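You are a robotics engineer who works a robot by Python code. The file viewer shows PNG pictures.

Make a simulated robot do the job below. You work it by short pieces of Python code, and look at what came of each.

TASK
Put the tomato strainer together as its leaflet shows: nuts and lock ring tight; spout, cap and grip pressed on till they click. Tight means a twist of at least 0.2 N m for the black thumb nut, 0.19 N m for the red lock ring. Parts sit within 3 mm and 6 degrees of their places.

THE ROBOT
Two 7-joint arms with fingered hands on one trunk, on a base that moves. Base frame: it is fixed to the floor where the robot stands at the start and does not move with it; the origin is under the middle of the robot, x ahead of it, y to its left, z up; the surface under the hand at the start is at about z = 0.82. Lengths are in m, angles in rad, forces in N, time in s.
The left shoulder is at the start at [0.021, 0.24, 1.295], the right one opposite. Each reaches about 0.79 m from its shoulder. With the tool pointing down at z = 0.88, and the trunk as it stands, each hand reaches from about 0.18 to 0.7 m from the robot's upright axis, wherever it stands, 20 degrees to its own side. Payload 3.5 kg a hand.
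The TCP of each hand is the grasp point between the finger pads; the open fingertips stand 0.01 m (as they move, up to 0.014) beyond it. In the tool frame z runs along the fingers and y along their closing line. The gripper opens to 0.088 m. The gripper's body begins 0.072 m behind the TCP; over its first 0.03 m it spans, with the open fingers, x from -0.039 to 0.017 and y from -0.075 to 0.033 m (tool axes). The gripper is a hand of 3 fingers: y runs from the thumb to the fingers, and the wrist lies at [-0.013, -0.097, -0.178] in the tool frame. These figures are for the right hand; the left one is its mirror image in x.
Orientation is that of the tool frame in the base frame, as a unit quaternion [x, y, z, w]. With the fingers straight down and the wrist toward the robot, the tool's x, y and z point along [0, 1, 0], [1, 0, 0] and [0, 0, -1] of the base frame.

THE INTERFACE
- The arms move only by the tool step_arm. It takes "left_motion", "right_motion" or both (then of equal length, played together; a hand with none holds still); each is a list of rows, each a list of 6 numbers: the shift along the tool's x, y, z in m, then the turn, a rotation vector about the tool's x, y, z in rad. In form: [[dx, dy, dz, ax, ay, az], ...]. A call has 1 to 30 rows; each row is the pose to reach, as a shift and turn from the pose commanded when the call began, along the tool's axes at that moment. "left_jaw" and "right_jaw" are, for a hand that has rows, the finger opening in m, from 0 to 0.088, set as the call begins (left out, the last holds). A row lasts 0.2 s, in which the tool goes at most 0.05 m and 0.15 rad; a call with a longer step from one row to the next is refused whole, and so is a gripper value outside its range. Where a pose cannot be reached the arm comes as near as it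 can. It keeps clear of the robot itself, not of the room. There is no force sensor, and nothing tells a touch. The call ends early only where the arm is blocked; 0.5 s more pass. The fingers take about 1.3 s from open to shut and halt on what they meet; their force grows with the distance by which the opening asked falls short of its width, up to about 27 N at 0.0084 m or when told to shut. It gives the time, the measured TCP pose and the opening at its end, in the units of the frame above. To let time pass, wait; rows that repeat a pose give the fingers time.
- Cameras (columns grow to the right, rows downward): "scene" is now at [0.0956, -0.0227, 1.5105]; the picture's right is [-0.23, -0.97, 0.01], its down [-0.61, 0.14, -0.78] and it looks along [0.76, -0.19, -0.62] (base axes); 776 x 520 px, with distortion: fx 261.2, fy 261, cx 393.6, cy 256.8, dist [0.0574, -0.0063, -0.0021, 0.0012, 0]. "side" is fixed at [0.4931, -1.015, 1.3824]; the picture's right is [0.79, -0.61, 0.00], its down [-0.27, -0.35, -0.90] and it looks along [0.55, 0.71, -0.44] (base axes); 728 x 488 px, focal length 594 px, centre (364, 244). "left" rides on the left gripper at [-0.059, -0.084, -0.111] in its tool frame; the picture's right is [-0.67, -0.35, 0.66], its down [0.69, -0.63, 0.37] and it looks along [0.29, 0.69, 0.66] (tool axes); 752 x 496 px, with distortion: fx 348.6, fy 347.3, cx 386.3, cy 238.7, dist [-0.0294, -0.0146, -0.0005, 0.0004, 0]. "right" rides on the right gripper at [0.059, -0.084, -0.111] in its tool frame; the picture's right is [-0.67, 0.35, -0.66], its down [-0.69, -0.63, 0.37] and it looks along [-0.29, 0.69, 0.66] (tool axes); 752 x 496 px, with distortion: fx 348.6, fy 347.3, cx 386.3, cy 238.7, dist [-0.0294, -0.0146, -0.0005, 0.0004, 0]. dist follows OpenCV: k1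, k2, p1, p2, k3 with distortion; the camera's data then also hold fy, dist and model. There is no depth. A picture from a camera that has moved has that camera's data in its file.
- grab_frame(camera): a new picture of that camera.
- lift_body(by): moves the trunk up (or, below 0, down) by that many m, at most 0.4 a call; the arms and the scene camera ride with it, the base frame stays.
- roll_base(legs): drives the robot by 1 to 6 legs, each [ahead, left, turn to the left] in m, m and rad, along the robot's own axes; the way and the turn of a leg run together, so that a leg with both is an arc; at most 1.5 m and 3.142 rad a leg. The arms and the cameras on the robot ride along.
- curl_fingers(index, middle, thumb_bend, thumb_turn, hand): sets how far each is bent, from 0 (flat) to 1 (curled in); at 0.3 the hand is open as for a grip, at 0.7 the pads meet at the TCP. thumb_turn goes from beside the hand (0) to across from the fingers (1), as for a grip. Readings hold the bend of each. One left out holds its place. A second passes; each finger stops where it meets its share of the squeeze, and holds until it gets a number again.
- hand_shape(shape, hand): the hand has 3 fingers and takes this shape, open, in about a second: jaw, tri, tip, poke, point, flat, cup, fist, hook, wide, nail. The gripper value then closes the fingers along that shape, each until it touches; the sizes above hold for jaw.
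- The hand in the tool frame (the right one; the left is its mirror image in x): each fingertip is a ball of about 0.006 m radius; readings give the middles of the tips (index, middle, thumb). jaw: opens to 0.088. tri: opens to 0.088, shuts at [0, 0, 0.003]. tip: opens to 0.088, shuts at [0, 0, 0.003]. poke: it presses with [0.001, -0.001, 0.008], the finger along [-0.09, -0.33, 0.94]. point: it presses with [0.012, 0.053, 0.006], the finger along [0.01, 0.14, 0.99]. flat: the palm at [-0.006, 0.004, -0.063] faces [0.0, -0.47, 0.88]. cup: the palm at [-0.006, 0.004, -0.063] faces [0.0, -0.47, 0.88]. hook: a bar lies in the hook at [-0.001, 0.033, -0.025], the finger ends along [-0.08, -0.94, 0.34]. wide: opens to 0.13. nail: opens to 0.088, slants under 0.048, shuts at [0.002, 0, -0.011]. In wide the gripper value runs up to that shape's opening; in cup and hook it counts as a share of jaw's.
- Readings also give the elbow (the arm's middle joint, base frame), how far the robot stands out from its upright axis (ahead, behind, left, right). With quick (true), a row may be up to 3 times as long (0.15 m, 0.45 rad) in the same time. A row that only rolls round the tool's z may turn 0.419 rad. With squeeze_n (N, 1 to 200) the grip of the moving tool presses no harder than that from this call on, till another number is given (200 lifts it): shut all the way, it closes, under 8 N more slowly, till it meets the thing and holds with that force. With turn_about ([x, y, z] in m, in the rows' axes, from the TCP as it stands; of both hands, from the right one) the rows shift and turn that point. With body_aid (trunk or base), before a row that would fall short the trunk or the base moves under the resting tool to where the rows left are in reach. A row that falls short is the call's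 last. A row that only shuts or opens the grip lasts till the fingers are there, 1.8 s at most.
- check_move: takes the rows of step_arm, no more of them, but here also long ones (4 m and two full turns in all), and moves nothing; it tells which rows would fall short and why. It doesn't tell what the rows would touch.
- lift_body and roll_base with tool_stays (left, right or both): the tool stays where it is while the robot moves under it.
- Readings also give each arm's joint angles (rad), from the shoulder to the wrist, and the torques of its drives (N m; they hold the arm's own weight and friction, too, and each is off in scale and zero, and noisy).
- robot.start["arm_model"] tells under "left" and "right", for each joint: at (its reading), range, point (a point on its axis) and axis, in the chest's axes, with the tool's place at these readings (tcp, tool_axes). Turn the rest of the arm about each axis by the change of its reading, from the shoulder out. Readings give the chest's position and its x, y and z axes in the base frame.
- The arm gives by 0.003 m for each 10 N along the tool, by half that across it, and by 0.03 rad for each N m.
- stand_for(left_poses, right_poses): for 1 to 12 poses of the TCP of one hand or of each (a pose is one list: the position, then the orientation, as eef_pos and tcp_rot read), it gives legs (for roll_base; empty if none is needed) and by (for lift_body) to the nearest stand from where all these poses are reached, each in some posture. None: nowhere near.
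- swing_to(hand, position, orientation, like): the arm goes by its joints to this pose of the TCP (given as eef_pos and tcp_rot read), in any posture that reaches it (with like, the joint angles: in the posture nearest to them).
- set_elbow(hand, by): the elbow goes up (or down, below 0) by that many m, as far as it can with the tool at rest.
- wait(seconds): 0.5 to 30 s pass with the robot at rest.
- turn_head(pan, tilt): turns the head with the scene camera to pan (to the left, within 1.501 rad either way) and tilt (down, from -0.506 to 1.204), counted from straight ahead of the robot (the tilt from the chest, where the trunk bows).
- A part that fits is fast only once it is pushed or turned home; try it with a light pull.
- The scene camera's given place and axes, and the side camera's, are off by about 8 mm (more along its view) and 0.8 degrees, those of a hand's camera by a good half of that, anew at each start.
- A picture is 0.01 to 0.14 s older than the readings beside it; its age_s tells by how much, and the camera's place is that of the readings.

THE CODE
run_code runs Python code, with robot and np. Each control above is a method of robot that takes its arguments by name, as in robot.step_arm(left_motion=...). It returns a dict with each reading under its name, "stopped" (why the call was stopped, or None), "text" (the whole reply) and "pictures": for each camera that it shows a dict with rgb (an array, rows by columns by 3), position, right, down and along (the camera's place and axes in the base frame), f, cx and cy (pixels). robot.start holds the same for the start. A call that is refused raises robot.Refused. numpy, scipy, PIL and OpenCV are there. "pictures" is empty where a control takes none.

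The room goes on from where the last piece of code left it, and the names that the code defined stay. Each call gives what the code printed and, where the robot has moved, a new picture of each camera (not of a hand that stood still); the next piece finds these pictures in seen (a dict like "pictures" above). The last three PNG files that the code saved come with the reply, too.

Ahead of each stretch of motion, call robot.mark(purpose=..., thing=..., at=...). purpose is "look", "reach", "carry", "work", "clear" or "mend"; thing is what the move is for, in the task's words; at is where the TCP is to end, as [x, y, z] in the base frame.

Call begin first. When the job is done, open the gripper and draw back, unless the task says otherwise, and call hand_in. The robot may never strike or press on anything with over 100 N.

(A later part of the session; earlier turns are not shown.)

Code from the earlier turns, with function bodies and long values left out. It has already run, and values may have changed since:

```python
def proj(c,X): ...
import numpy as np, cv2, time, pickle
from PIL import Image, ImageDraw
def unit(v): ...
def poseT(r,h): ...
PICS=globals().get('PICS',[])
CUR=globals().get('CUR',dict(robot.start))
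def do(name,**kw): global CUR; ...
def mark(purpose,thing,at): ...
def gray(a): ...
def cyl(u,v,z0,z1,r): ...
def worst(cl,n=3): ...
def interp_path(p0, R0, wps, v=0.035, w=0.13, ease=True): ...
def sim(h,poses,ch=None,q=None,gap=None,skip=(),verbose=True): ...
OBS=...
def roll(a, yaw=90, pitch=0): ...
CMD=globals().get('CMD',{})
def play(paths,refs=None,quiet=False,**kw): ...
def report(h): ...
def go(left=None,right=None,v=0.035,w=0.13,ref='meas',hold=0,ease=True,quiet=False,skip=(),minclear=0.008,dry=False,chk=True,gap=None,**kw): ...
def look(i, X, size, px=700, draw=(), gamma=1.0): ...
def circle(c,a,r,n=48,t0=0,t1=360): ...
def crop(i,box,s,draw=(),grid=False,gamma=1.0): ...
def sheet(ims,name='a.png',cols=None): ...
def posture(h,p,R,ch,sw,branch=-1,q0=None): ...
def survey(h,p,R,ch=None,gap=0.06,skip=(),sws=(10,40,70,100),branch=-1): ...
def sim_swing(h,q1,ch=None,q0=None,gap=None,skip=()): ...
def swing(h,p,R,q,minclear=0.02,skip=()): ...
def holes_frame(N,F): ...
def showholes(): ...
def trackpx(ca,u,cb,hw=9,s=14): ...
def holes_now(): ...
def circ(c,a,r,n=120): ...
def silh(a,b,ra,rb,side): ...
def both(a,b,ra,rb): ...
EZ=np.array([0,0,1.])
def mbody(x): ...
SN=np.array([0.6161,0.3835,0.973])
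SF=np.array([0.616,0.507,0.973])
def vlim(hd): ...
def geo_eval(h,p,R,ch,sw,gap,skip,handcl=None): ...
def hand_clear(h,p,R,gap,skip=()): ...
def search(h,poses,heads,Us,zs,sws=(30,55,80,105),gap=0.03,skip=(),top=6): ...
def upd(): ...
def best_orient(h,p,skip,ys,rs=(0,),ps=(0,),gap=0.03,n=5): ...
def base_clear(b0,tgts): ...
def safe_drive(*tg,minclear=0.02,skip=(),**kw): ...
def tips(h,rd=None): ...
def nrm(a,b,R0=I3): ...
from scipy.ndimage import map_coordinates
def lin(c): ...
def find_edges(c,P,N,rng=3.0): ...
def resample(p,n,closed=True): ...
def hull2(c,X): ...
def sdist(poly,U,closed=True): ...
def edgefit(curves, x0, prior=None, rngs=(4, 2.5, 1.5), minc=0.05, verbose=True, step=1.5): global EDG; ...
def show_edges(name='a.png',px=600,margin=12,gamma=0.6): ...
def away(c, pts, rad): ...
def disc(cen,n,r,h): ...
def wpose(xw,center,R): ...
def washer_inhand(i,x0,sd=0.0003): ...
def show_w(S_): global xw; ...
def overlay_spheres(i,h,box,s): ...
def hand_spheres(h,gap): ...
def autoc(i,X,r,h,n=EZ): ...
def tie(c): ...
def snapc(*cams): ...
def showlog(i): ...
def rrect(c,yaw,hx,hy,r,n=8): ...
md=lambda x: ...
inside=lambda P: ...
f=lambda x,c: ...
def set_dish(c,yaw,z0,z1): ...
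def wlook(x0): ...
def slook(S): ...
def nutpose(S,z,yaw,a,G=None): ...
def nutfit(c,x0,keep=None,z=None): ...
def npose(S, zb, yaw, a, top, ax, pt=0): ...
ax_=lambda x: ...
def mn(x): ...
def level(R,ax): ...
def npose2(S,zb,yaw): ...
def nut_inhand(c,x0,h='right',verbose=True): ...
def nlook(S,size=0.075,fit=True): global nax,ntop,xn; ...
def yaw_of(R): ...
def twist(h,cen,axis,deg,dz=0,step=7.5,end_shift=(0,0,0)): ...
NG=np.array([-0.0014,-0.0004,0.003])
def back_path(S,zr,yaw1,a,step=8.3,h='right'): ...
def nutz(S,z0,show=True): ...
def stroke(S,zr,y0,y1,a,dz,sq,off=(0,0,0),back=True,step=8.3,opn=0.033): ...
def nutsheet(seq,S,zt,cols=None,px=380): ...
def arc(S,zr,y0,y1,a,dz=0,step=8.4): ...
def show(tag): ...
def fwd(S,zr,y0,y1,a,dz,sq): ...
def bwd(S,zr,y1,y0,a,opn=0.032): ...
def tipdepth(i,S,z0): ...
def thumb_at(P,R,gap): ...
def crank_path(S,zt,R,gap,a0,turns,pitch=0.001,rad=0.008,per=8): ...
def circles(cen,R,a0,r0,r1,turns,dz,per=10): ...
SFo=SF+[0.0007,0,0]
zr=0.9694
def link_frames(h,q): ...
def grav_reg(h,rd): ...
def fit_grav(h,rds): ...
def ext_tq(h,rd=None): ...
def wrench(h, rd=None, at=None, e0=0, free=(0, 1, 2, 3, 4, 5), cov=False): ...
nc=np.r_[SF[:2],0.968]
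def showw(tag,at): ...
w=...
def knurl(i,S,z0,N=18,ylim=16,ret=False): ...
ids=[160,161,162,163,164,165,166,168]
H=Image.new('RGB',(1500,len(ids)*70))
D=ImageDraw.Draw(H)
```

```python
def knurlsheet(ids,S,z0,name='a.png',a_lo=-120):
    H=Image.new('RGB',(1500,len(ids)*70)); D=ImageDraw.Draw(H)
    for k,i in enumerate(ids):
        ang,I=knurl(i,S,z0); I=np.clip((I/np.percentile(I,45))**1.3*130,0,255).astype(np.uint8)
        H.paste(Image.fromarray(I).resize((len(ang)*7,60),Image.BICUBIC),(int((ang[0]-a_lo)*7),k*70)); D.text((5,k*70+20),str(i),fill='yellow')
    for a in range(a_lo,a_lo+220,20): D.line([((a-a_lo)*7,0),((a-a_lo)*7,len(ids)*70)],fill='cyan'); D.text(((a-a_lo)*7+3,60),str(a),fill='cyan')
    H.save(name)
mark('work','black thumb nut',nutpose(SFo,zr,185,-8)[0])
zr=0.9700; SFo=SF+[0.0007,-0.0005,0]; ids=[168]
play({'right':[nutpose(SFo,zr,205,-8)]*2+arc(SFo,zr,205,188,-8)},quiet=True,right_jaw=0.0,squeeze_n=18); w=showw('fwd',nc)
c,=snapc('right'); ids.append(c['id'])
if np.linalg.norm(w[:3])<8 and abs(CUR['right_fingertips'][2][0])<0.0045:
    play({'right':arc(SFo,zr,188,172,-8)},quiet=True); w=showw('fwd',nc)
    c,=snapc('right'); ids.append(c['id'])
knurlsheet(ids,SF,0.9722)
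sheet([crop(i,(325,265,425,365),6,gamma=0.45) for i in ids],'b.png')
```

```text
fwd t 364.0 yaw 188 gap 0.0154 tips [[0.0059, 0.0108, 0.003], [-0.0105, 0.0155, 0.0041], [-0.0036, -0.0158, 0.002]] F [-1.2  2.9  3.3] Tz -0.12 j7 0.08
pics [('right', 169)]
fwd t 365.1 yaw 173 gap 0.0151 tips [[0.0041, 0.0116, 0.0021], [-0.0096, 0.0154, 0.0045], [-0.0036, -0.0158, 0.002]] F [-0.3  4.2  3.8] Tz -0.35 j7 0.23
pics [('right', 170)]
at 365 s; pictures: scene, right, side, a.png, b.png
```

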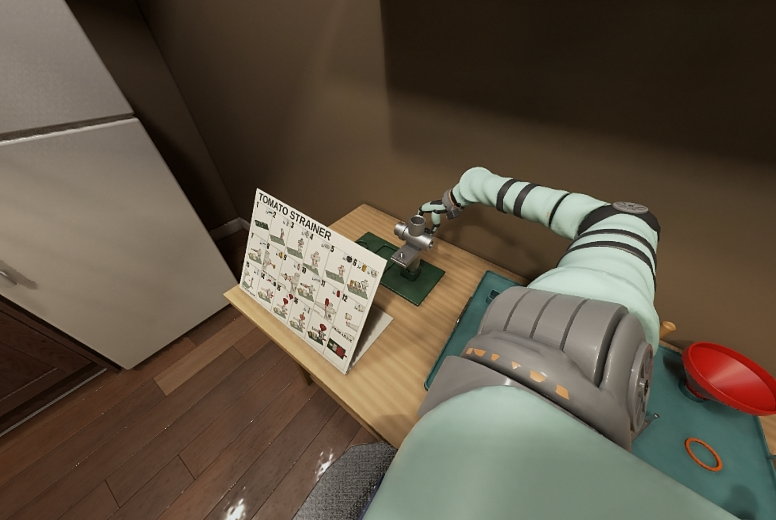

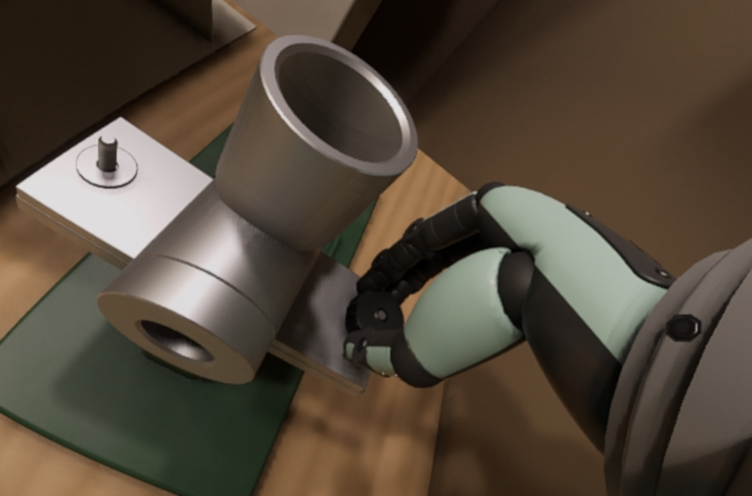

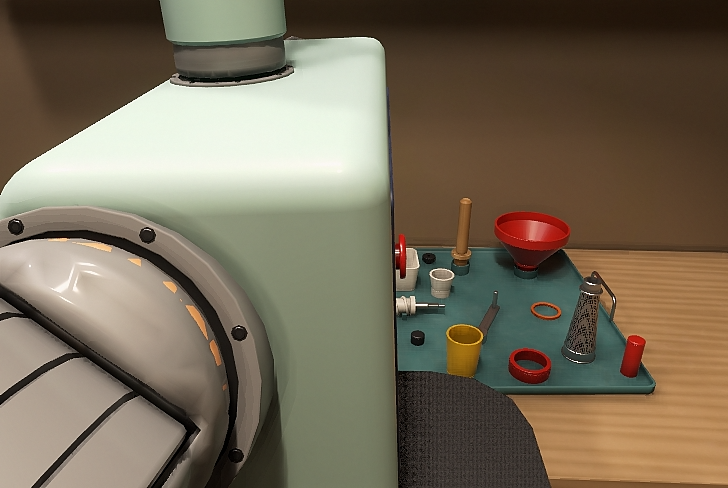

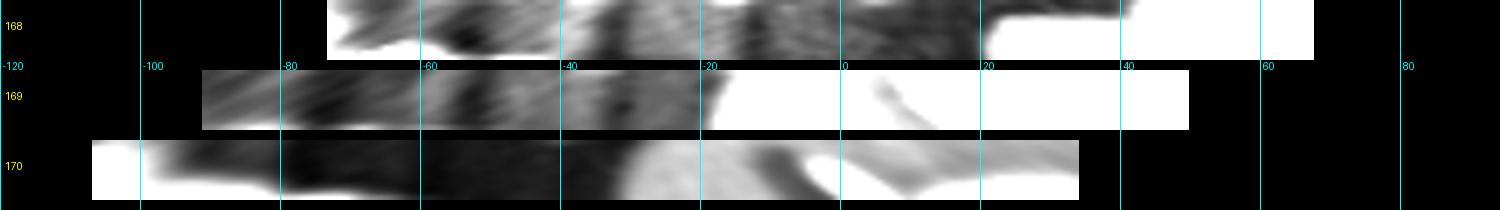

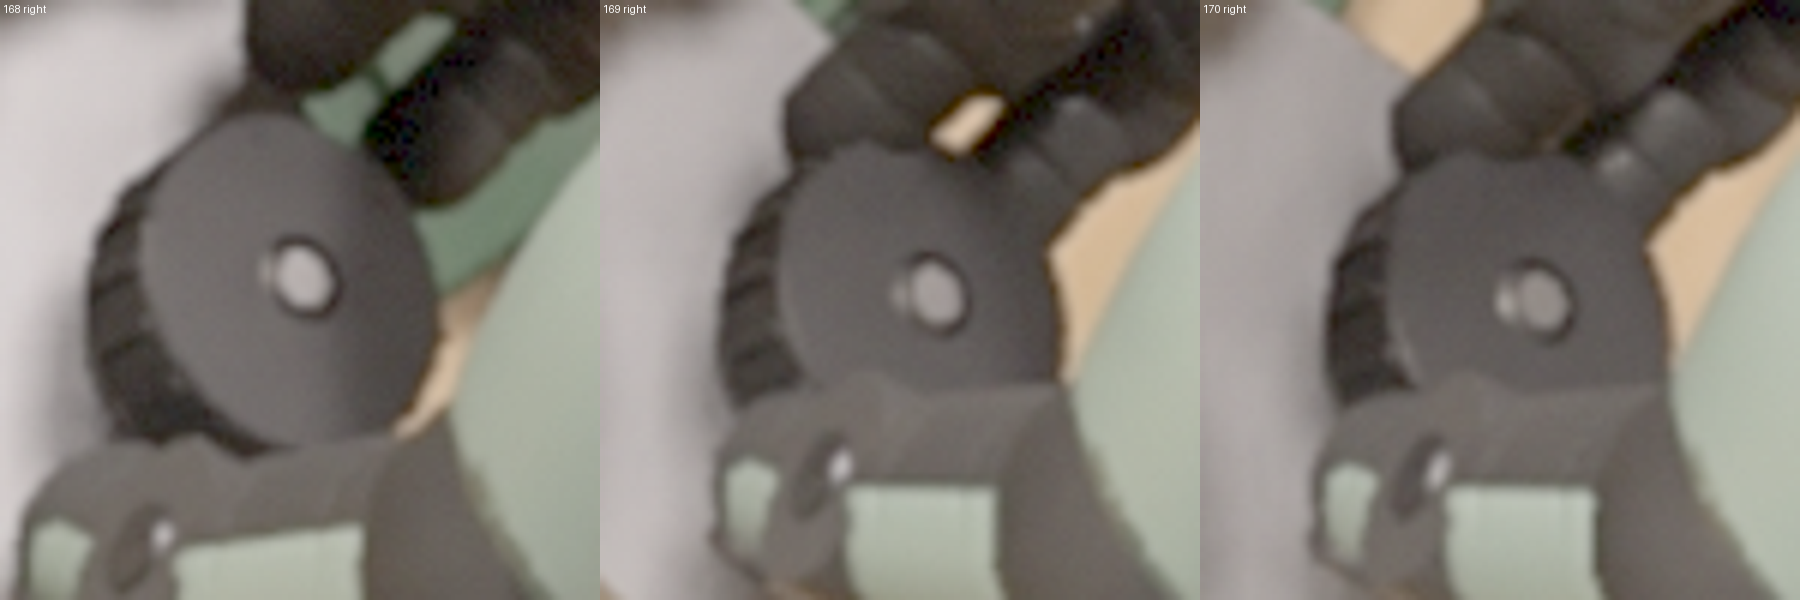

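```python
play({'right':arc(SFo,zr,172,160,-8)},quiet=True); w=showw('fwd',nc)
c,=snapc('right'); ids.append(c['id'])
sheet([crop(i,(335,285,395,345),10,gamma=0.35) for i in ids[-3:]],'b.png')
knurlsheet(ids,SF,0.9722,a_lo=-140)
```

```text
fwd t 366.2 yaw 160 gap 0.0109 tips [[0.0045, 0.0075, 0.0021], [-0.0098, 0.0122, 0.0033], [0.0083, 0.0023, -0.003]] F [11.2  4.8  4.8] Tz -0.07 j7 -0.19
pics [('right', 171)]
at 366 s; pictures: scene, right, side, b.png, a.png
```

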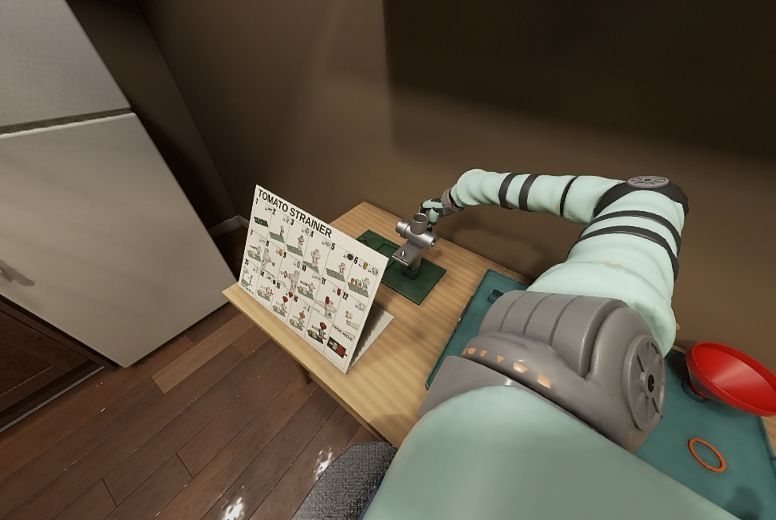

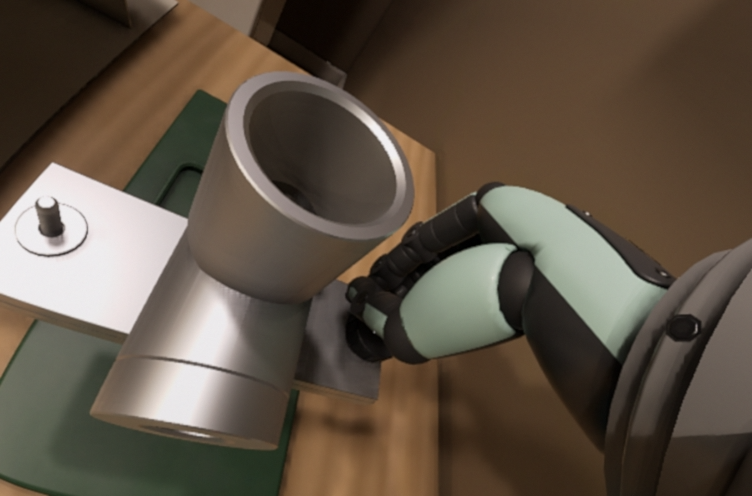

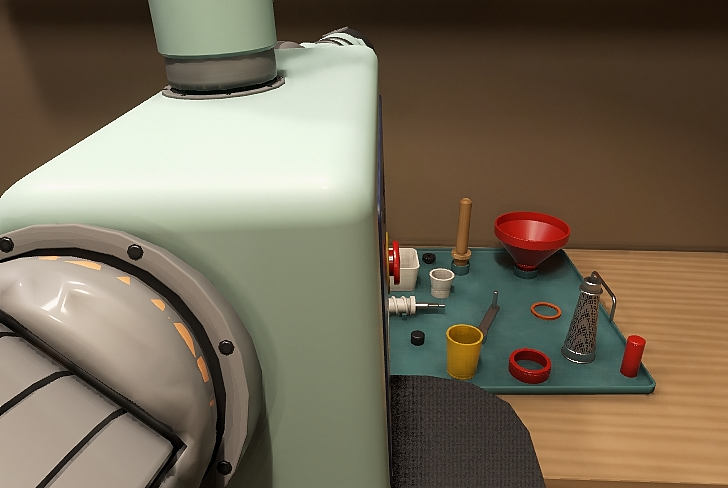

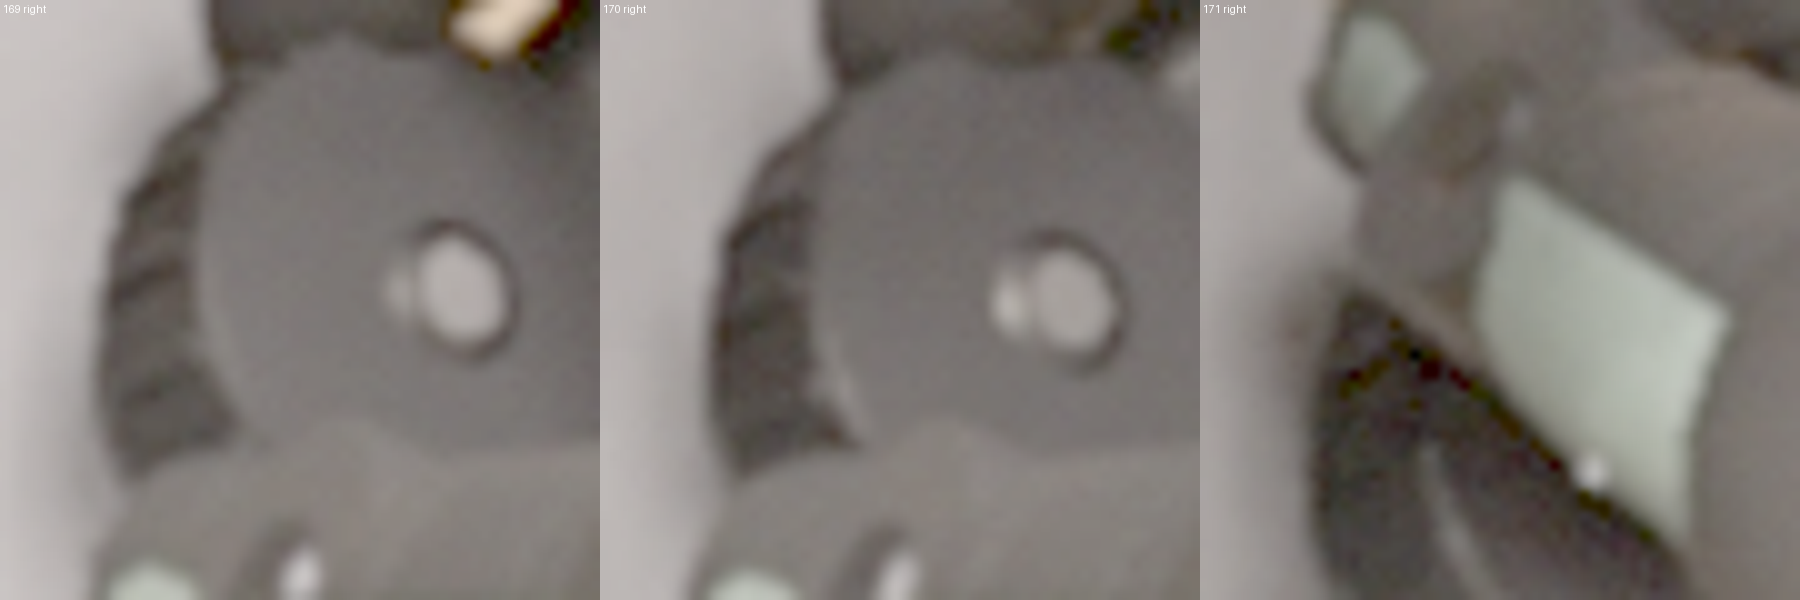

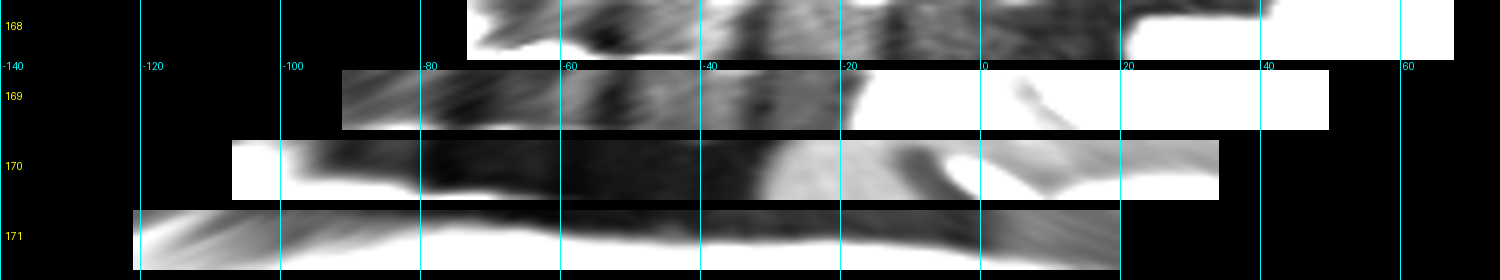

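```python
pc,Rc=CMD['right']; mark('clear','black thumb nut',pc+[0.03,0.01,0.05])
play({'right':[(pc,Rc)]*2},quiet=True,right_jaw=0.036,squeeze_n=10); w=showw('open',nc)
OBS['nutF']=cyl(SF[0],SF[1],0.956,0.9735,0.0131)
N2=np.array([1.1213,0.5878,0.8405])
for yaw in(70,80,90,100,110,120):
    R=roll(8,yaw); p=N2+[0,0,-0.004]-R@NG
    print(yaw,worst(hand_clear('right',p,R,0.038,('tray','table','nut2')),4))
Rn=roll(8,100); pg=N2+[0,0,-0.004]-Rn@NG
wps=[(pc+[0,0,0.02],Rc),(pc+[0.07,0.015,0.05],Rc),(np.array([1.02,0.57,0.97]),roll(6,108)),(pg+[-0.006,0,0.05],Rn)]
path=interp_path(pc,Rc,wps,0.04,0.13); q,e,W,mm=sim('right',path,gap=0.038,skip=('tray','postP','nutF'))
q,e,W,mm=sim('right',[(pg,Rn)],q=q,gap=0.038,skip=('tray','table','nut2'))
w2=[(pg+[-0.005,0,0.07],Rn),(np.array([0.95,0.5,0.98]),roll(8,140)),(np.array([0.70,0.36,1.01]),roll(8,195)),nutpose(SN,0.99,215,8),nutpose(SN,0.972,215,8)]
q,e,W,mm=sim('right',interp_path(pg,Rn,w2,0.035,0.12),q=q,gap=0.02,skip=('tray','table','nut2','postP'))
q1,e,W,mm=sim('right',arc(SN,0.972,215,160,8),q=q,gap=0.02,skip=('postP',))
def orbit(S,zc,R,gap,a0,turns,rad=0.0145,dz=0,per=12):
    n=int(round(turns*per)); return [thumb_at([S[0]+rad*np.cos(a),S[1]+rad*np.sin(a),zc+dz*k/n],R,gap) for k in range(1,n+1) for a in [np.radians(a0-360*k/per)]]
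for yaw in(170,180,190):
    for a in(8,15):
        print(yaw,a,end=' '); sim('right',orbit(SN,0.971,roll(a,yaw),0.07,0,1),q=q1,gap=0.07,skip=('postP',))
```

```text
open t 367.7 yaw 160 gap 0.0376 tips [[0.0043, 0.0247, 0.0029], [-0.0086, 0.0239, 0.0029], [0.0, -0.0246, 0.0019]] F [-0.6  0.7  0.5] Tz -0.02 j7 0.05
70 dishC0/thumb 5 dishA/thumb 10 dishB/thumb 11 bush/thumb 25
80 dishC0/thumb 7 dishA/thumb 10 dishB/thumb 15 bush/thumb 30
90 dishC0/thumb 10 dishA/thumb 12 dishB/thumb 20 pusher/palm 27
100 dishC0/thumb 15 dishA/thumb 16 pusher/palm 18 dishB/thumb 25
110 pusher/wrist 9 dishC0/thumb 21 dishA/thumb 21 bush/finger 25
120 pusher/wrist -2 bush/finger 19 pusherB/thumb 20 dishC0/thumb 26
right n 16 err 0.0000 margin j1 0.02 | q [-1.09  0.45  0.96  1.58  1.09 -0.9   0.59] elb [1.2   0.224 1.138] | hTube/thumb 22 dishC0/thumb 24 dishA/thumb 28 hNeck/thumb 28
right n 1 err 0.0000 margin j1 0.13 | q [-1.03  0.45  0.86  1.45  1.01 -0.75  0.54] elb [1.189 0.23  1.12 ] | dishC0/thumb 15 dishA/thumb 16 pusher/palm 18 dishB/thumb 25
right n 21 err 0.0000 margin j1 0.02 | q [-0.57  1.36  0.41  1.86  1.97 -0.97 -0.5 ] elb [0.986 0.411 1.199] | pusher/palm 20 hTube/thumb 20 hNeck/palm 21 dishC0/thumb 22
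right n 8 err 0.0000 margin j4 0.38 | q [-0.56  1.46  0.3   2.14  1.09 -1.18  1.25] elb [0.97  0.415 1.22 ] | leaflet/cam 4 hCollar/finger 13 hTube/finger 16 hNeck/finger 21
170 8 right n 12 err 0.0000 margin j4 0.48 | q [-0.5   1.53  0.22  2.01  1.15 -0.96  0.97] elb [0.952 0.418 1.234] | hTube/finger 5 leaflet/cam 10 hNeck/palm 16 hCollar/thumb 23
170 15 right n 12 err 0.0000 margin j4 0.43 | q [-0.43  1.57  0.12  2.06  1.04 -1.07  1.1 ] elb [0.94  0.419 1.24 ] | leaflet/cam 1 hTube/finger 6 hNeck/thumb 20 hCollar/finger 23
180 8 right n 12 err 0.0000 margin j4 0.50 | q [-0.55  1.56  0.25  1.99  1.24 -0.81  0.7 ] elb [0.954 0.418 1.243] | hTube/finger 17 leaflet/cam 17 hNeck/palm 17 hCollar/thumb 23
180 15 right n 12 err 0.0000 margin j4 0.44 | q [-0.5   1.56  0.19  2.05  1.07 -0.92  0.85] elb [0.948 0.418 1.241] | leaflet/cam 8 hTube/finger 18 hNeck/thumb 20 hCollar/thumb 25
190 8 right n 12 err 0.0000 margin j1 0.53 | q [-0.62  1.61  0.27  1.96  1.39 -0.65  0.39] elb [0.95  0.417 1.26 ] | hTube/thumb 17 hNeck/thumb 18 hCollar/thumb 23 leaflet/cam 28
190 15 right n 12 err 0.0000 margin j4 0.46 | q [-0.59  1.59  0.25  2.04  1.15 -0.75  0.58] elb [0.952 0.417 1.252] | leaflet/cam 18 hTube/thumb 19 hNeck/thumb 20 hCollar/thumb 25
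at 368 s; pictures: scene, right, side
```

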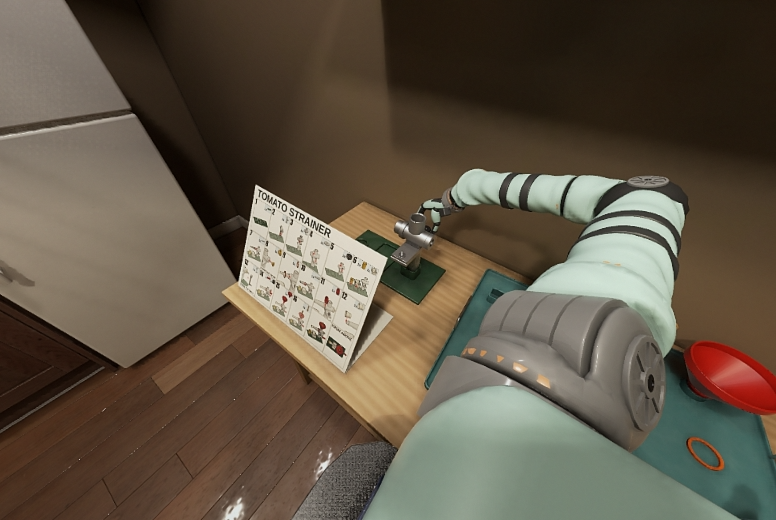

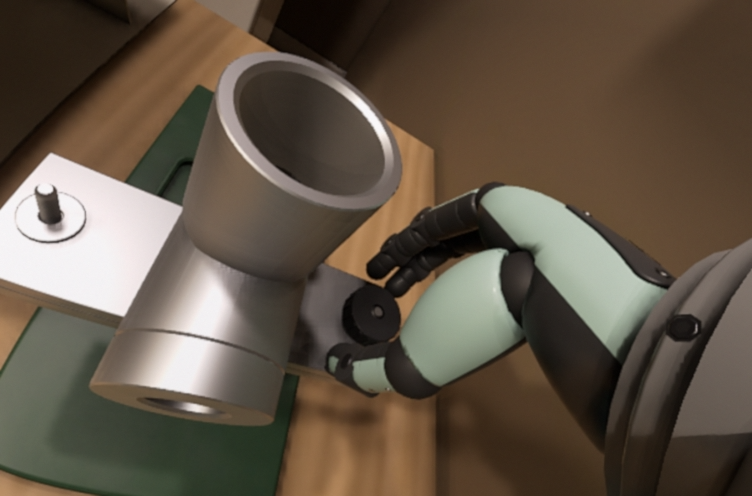

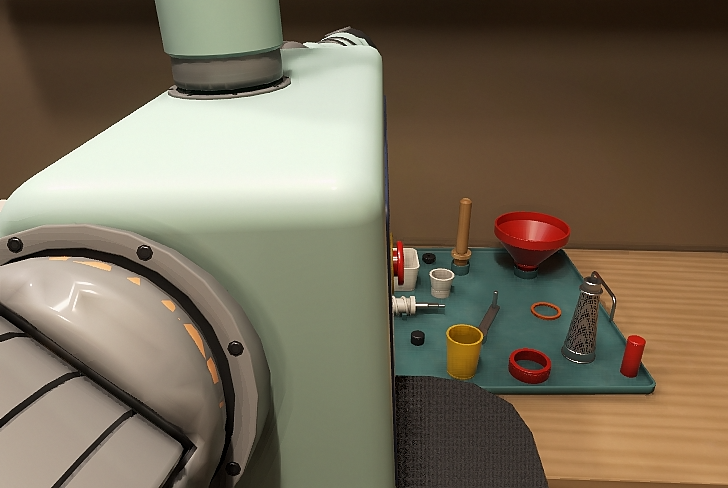

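```python
go(right=[(pc+[0,0,0.02],Rc),(pc+[0.05,0.012,0.05],Rc)],ref='cmd',v=0.03,skip=('postP','nutF'))
ph=pg+[-0.012,-0.004,0.075]
qs=survey('right',ph,Rn,gap=0.038,skip=('tray',),sws=(25,40,55))
for sw,q in qs.items(): sim_swing('right',q,skip=('tray',))
```

```text
right n 4 err 0.0000 margin j1 0.20 | q [-0.95  1.38  0.77  1.64  1.94 -0.87  0.24] elb [1.028 0.404 1.247] | hTube/thumb 22 hNeck/thumb 28 hCollar/finger 33 postS/thumb 47
right t 368.9 [0.6659 0.5183 1.0216] dp [-0.1  0.6 -1.6] dr [-2. -0.  1.] gap 0.0379 elb [1.029 0.402 1.229] q [-0.86  1.32  0.74  1.64  1.9  -0.95  0.26] chz 1.243
 sw 25 -> 24 err 0.000 q [-0.44  0.27  1.72  1.67  0.98 -1.6   0.17] m j2 0.67 wall/finger 37 dishC0/thumb 38 dishA/thumb 39
 sw 40 -> 39 err 0.000 q [-0.61  0.26  1.53  1.67  1.04 -1.46  0.29] m j1 0.54 wall/finger 37 dishC0/thumb 38 dishA/thumb 39
 sw 55 -> 54 err 0.000 q [-0.79  0.28  1.34  1.67  1.08 -1.31  0.41] m j1 0.36 wall/finger 37 dishC0/thumb 38 dishA/thumb 39
swing right wall/finger -27 dishC0/thumb 38 dishA/thumb 39 dishB/thumb 42 mid [0.8209 0.6465 1.0623]
swing right wall/finger -14 dishC0/thumb 38 dishA/thumb 39 dishB/thumb 42 mid [0.8288 0.6309 1.0264]
swing right wall/finger -2 dishC0/thumb 38 dishA/thumb 39 dishB/thumb 42 mid [0.8387 0.6168 0.996 ]
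at 369 s; pictures: scene, right, side
```

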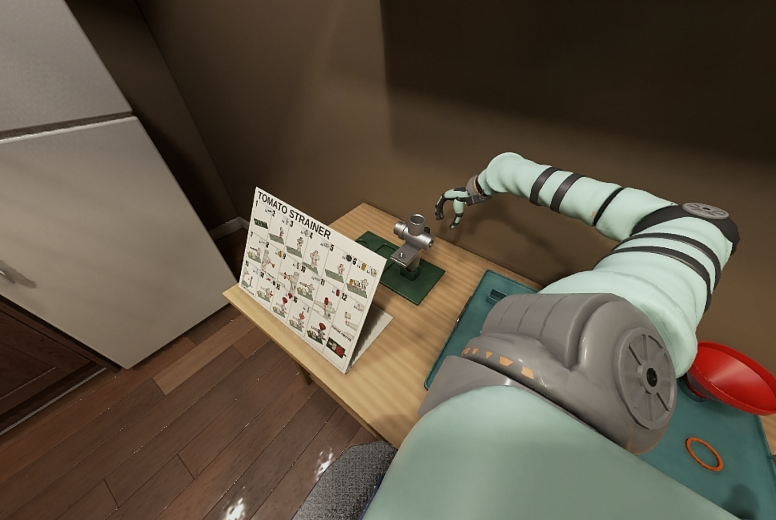

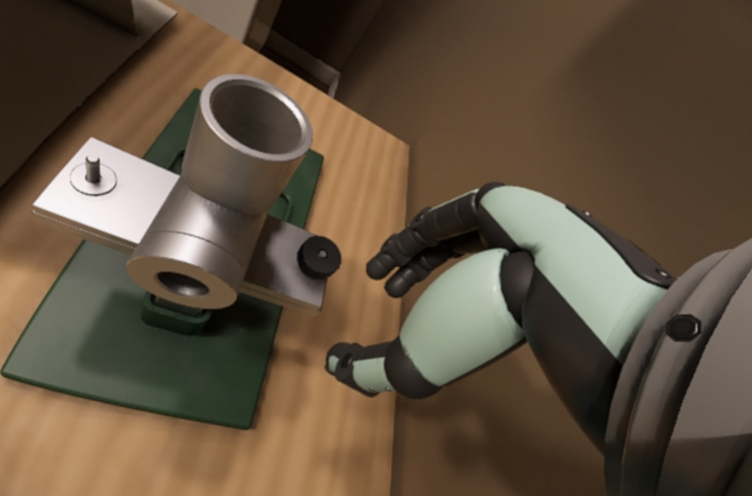

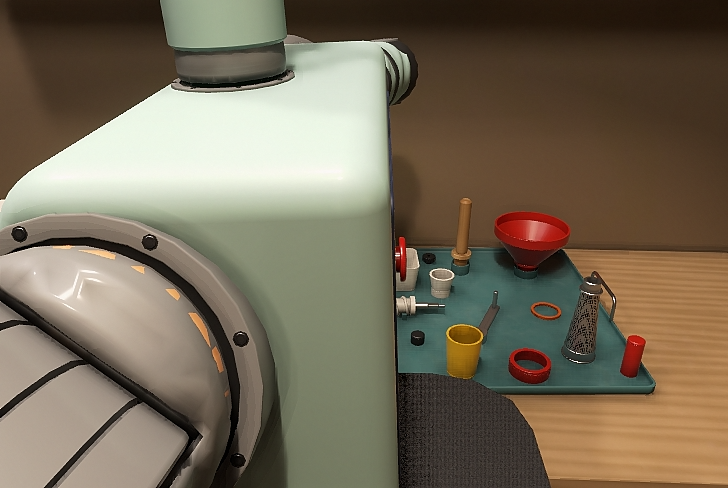

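```python
mark('reach','black thumb nut',pg)
do('set_elbow',hand='right',by=-0.17); report('right')
pc,Rc=poseT(CUR,'right')
wps=[(np.array([1.02,0.57,0.96]),roll(6,108)),(pg+[-0.006,0,0.055],Rn),(pg+[-0.002,0,0.032],Rn)]
go(right=wps,v=0.04,w=0.13,skip=('tray',))
c,=snapc('right')
n=nutfit(c,N2,away(c,tips('right'),0.008)); show_edges('b.png',600,45); print(n,N2)
```

```text
right t 370.1 [0.6629 0.5178 1.0207] dp [-3.1  0.  -2.5] dr [-4.  1.  3.] gap 0.0379 elb [0.967 0.36  1.063] q [-0.19  0.85  0.95  1.67  1.66 -1.84  0.43] chz 1.243
right n 14 err 0.0000 margin j1 0.53 | q [-0.59  0.25  1.51  1.53  0.98 -1.3   0.17] elb [1.111 0.205 1.018] | pusher/palm 21 nut2/finger 24 dishC0/thumb 24 dishA/thumb 26
right t 373.9 [1.1224 0.5884 0.8742] dp [5.  0.5 2.9] dr [ 4. -4. -2.] gap 0.0379 elb [1.116 0.204 1.018] q [-0.6   0.26  1.51  1.54  0.99 -1.31  0.17] chz 1.242
pics [('right', 172)]
edgefit [1.1237 0.5881 0.0132] sd [0.04 0.04 0.03] n [102] med [0.1]
[1.1237 0.5881 0.8405] [1.1213 0.5878 0.8405]
at 374 s; pictures: scene, right, side, b.png
```

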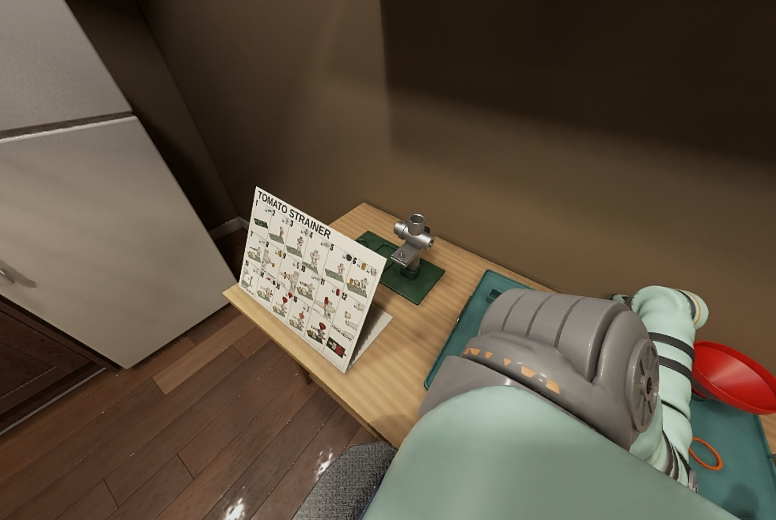

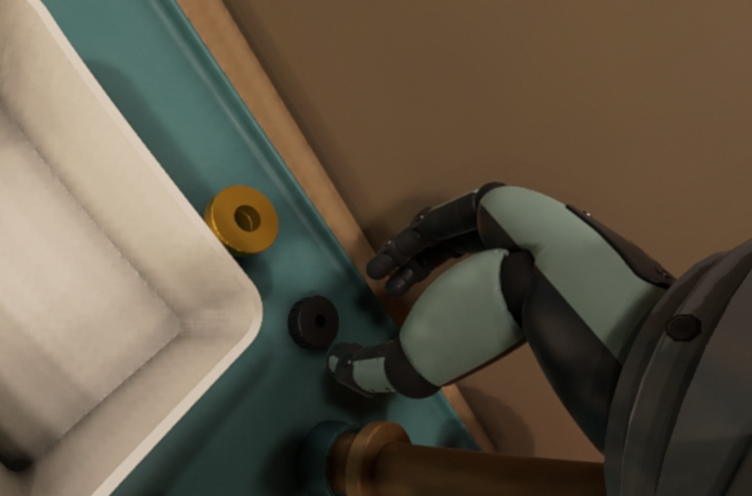

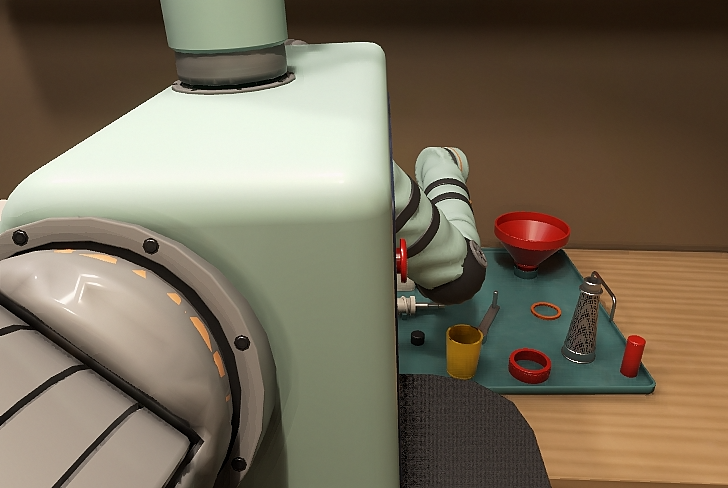

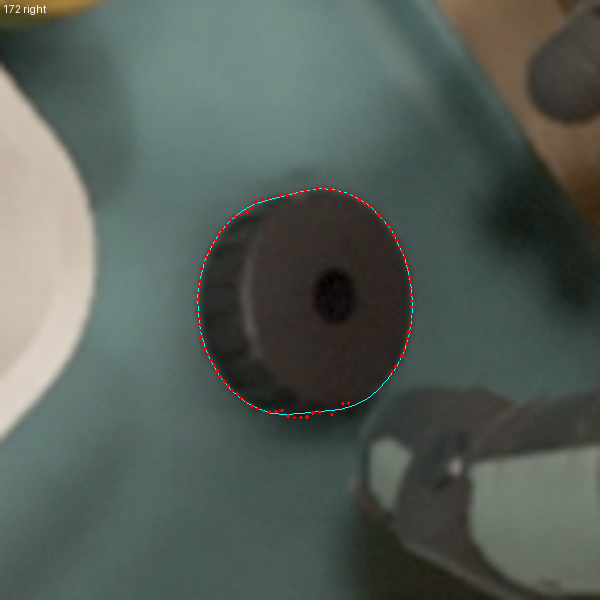

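```python
p,R=poseT(CUR,'right'); pc,Rc=CMD['right']; d=(n+[0,0,-0.003]-R@NG)-p; print(d)
go(right=[(pc+d*[1,1,0.5],Rc),(pc+d,Rc)],ref='cmd',v=0.014,chk=False)
c,=snapc('right'); p,R=poseT(CUR,'right'); print(CUR['right_fingertips'])
n=nutfit(c,n,away(c,tips('right'),0.008)); print(n,R.T@(n+[0,0,-0.004]-p)); show_edges('b.png',600,45)
```

```text
[-0.0016 -0.0009 -0.0347]
right t 375.1 [1.1182 0.5853 0.8396] dp [ 2.3 -1.7  3. ] dr [ 4. -4. -2.] gap 0.0379 elb [1.108 0.201 1.012] q [-0.56  0.23  1.48  1.47  0.93 -1.2   0.11] chz 1.242
pics [('right', 173)]
[[0.0043, 0.0247, 0.0029], [-0.0086, 0.0239, 0.0029], [0.0, -0.0246, 0.0019]]
edgefit [1.1227 0.5866 0.013 ] sd [0.04 0.06 0.04] n [85] med [0.37]
[1.1227 0.5866 0.8405] [-0.0032  0.      0.0035]
at 375 s; pictures: scene, right, side, b.png
```

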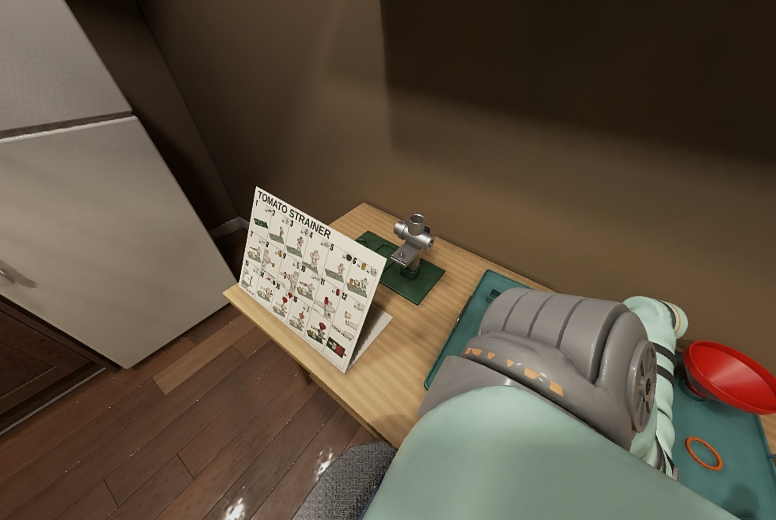

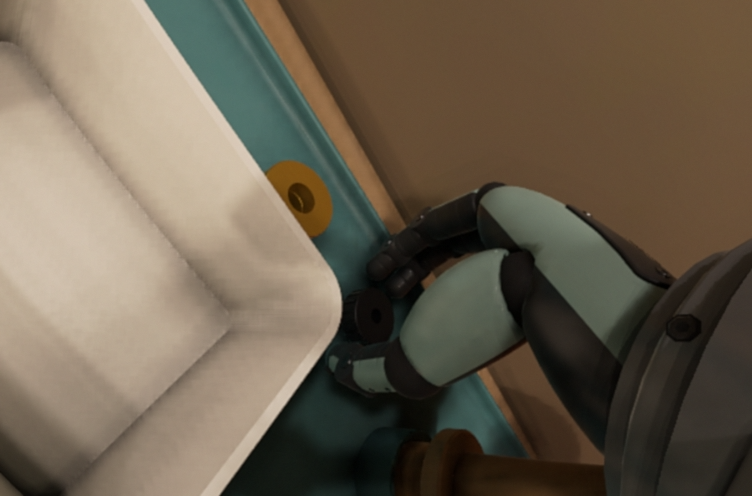

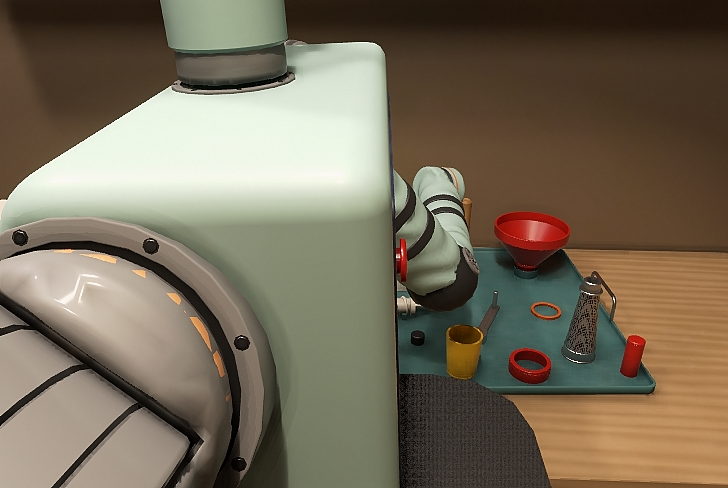

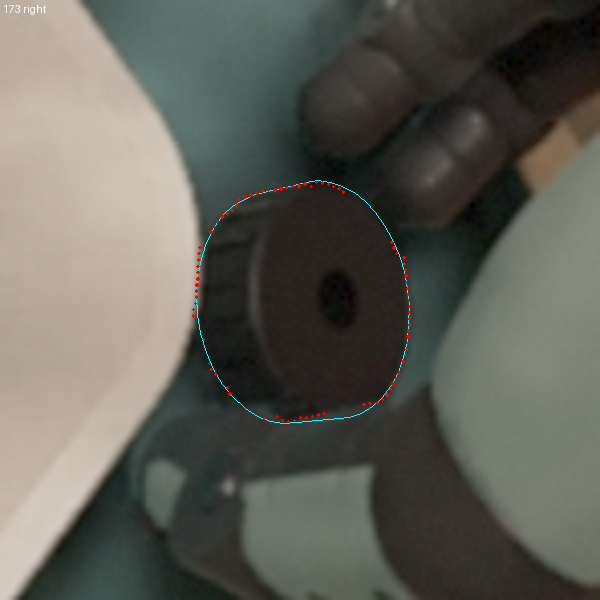

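```python
pc,Rc=CMD['right']; p1=pc+Rc@[-0.0016,0.0003,0]
play({'right':[(p1,Rc)]*5},right_jaw=0.0,squeeze_n=7); print(CUR['right_fingertips'])
# re-tie the commanded pose book-keeping (it carried a constant offset)
CMD['right']=(p1+[0.003,0,0.0025],Rc); p1=CMD['right'][0]
ntop=np.array([-0.002,-0.0005,-0.002]); nax=unit([0.14,0,1])
ph,Rh=npose2(SN,0.981,210)
mark('carry','black thumb nut',ph-[0,0,0.018])
w2=[(p1+[-0.003,0,0.065],Rc),(np.array([0.95,0.5,0.97]),roll(8,140)),(np.array([0.70,0.365,1.01]),roll(8,198)),(ph+[0.012,-0.003,0.012],Rh),(ph,Rh)]
go(right=w2,ref='cmd',v=0.035,w=0.12,skip=('tray','table','nut2','postP'),minclear=0.005,gap=0.021)
del OBS['nut2']
xn=np.r_[ntop,0.14,0]
B_=nlook(SN)
```

```text
right t 376.5 [1.1199 0.5874 0.8402] dp [ 2.4 -0.1  3.4] dr [ 4. -4. -2.] gap 0.0201 elb [1.106 0.202 1.011] q [-0.56  0.24  1.48  1.46  0.94 -1.2   0.11] chz 1.242
[[0.0045, 0.0133, 0.0031], [-0.0082, 0.015, 0.003], [0.0006, -0.018, 0.0016]]
right n 20 err 0.0000 margin j4 0.22 | q [-0.17  0.82  0.65  1.92  1.8  -1.79 -0.14] elb [0.957 0.347 1.05 ] | pusher/palm 18 dishC0/thumb 23 hTube/thumb 24 dishA/thumb 25
right t 381.6 [0.6144 0.3795 0.9935] dp [-2.1 -2.3  0.6] dr [ 3. -2. -5.] gap 0.0168 elb [0.957 0.347 1.052] q [-0.18  0.83  0.64  1.94  1.79 -1.78 -0.12] chz 1.242
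pics [('right', 174)]
edgefit [-0.0029 -0.0021 -0.0029  0.1771  0.0369] sd [ 0.29  0.47  0.6   9.59 11.28] n [62, 15, 12] med [0.5, 0.09, 0.74]
bottom [0.6137 0.3811 0.982 ] [-0.0024 -0.0024  0.009 ] axis [-0.0137 -0.0455 -0.9989] tips [[0.0046, 0.0114, 0.0043], [-0.0098, 0.0144, 0.0027], [0.0006, -0.018, 0.0016]]
at 382 s; pictures: scene, right, side, b.png, a.png
```

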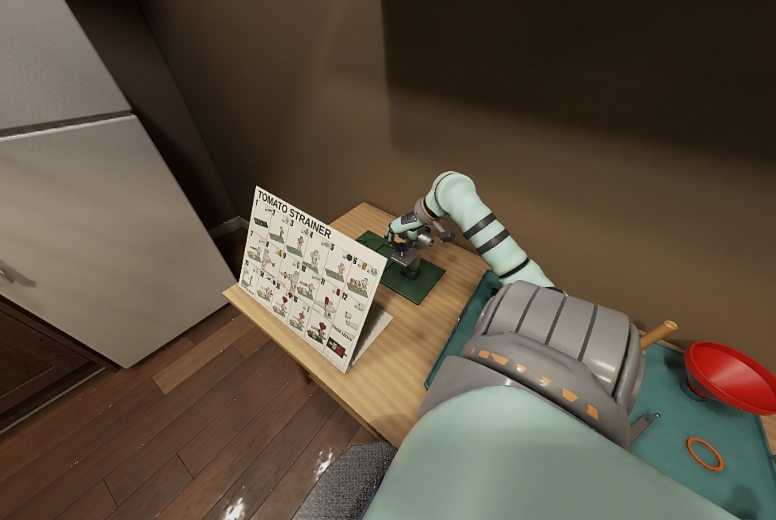

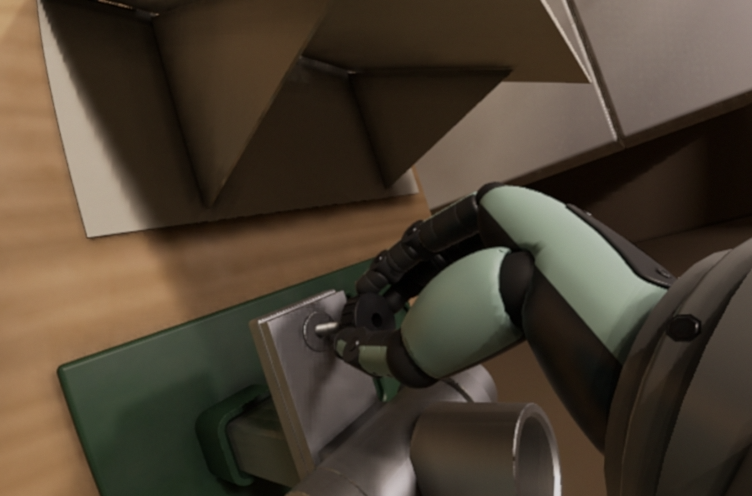

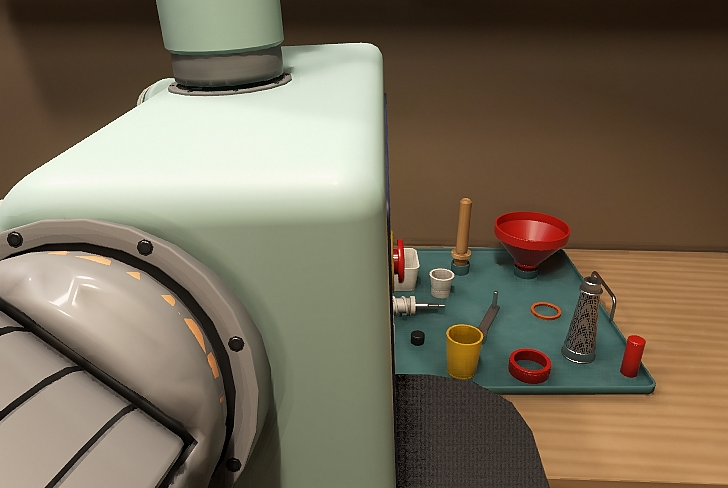

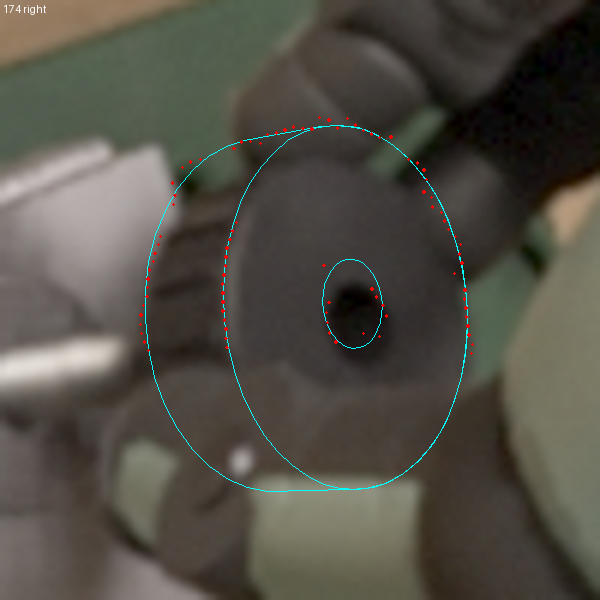

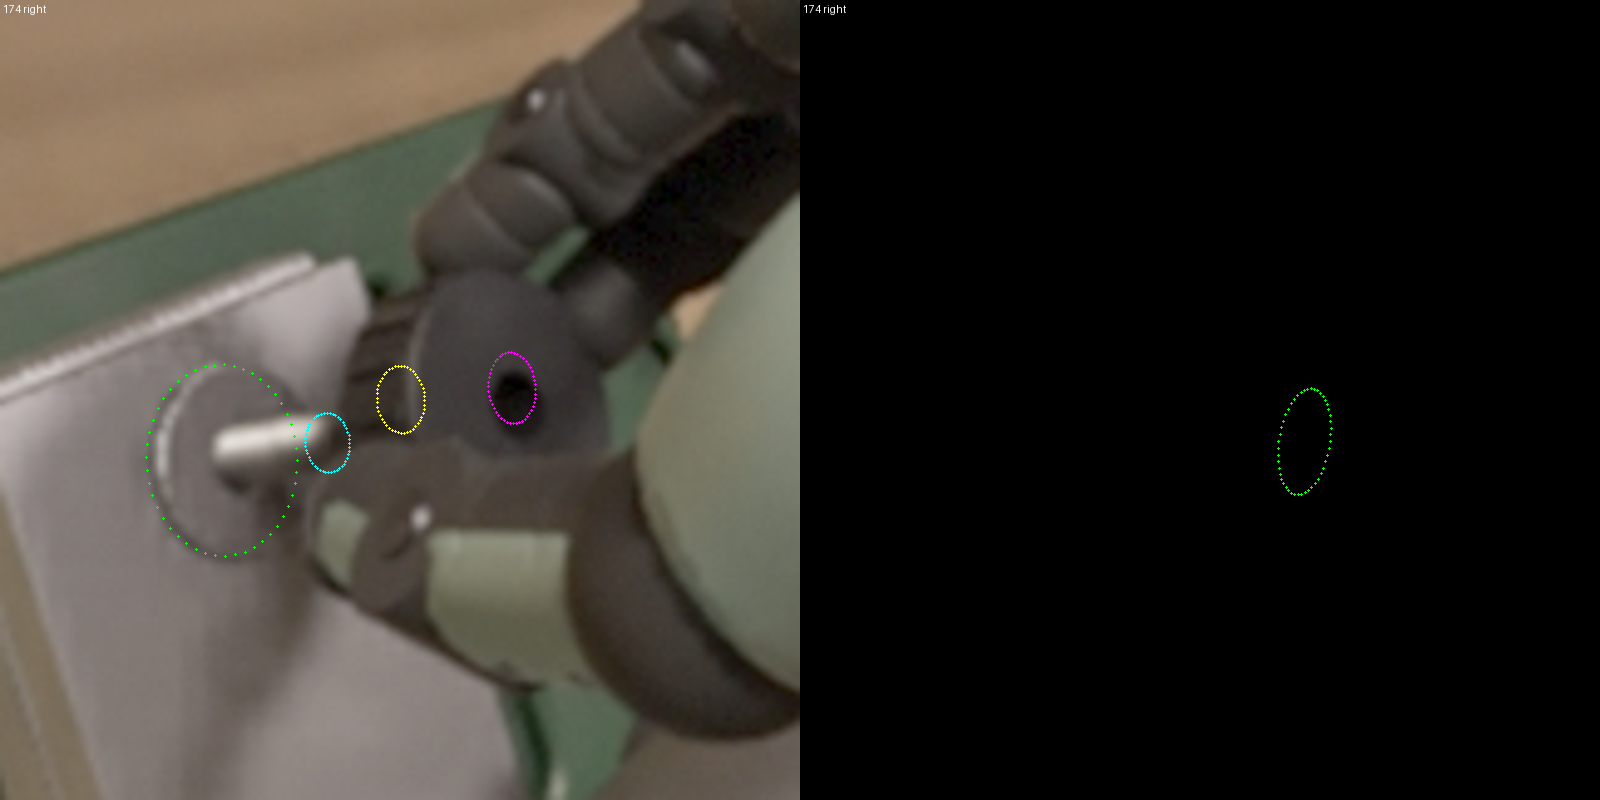

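```python
sheet([crop(174,(300,270,410,360),12,gamma=0.45)],'c.png')
```

```text
at 382 s; pictures: c.png
```

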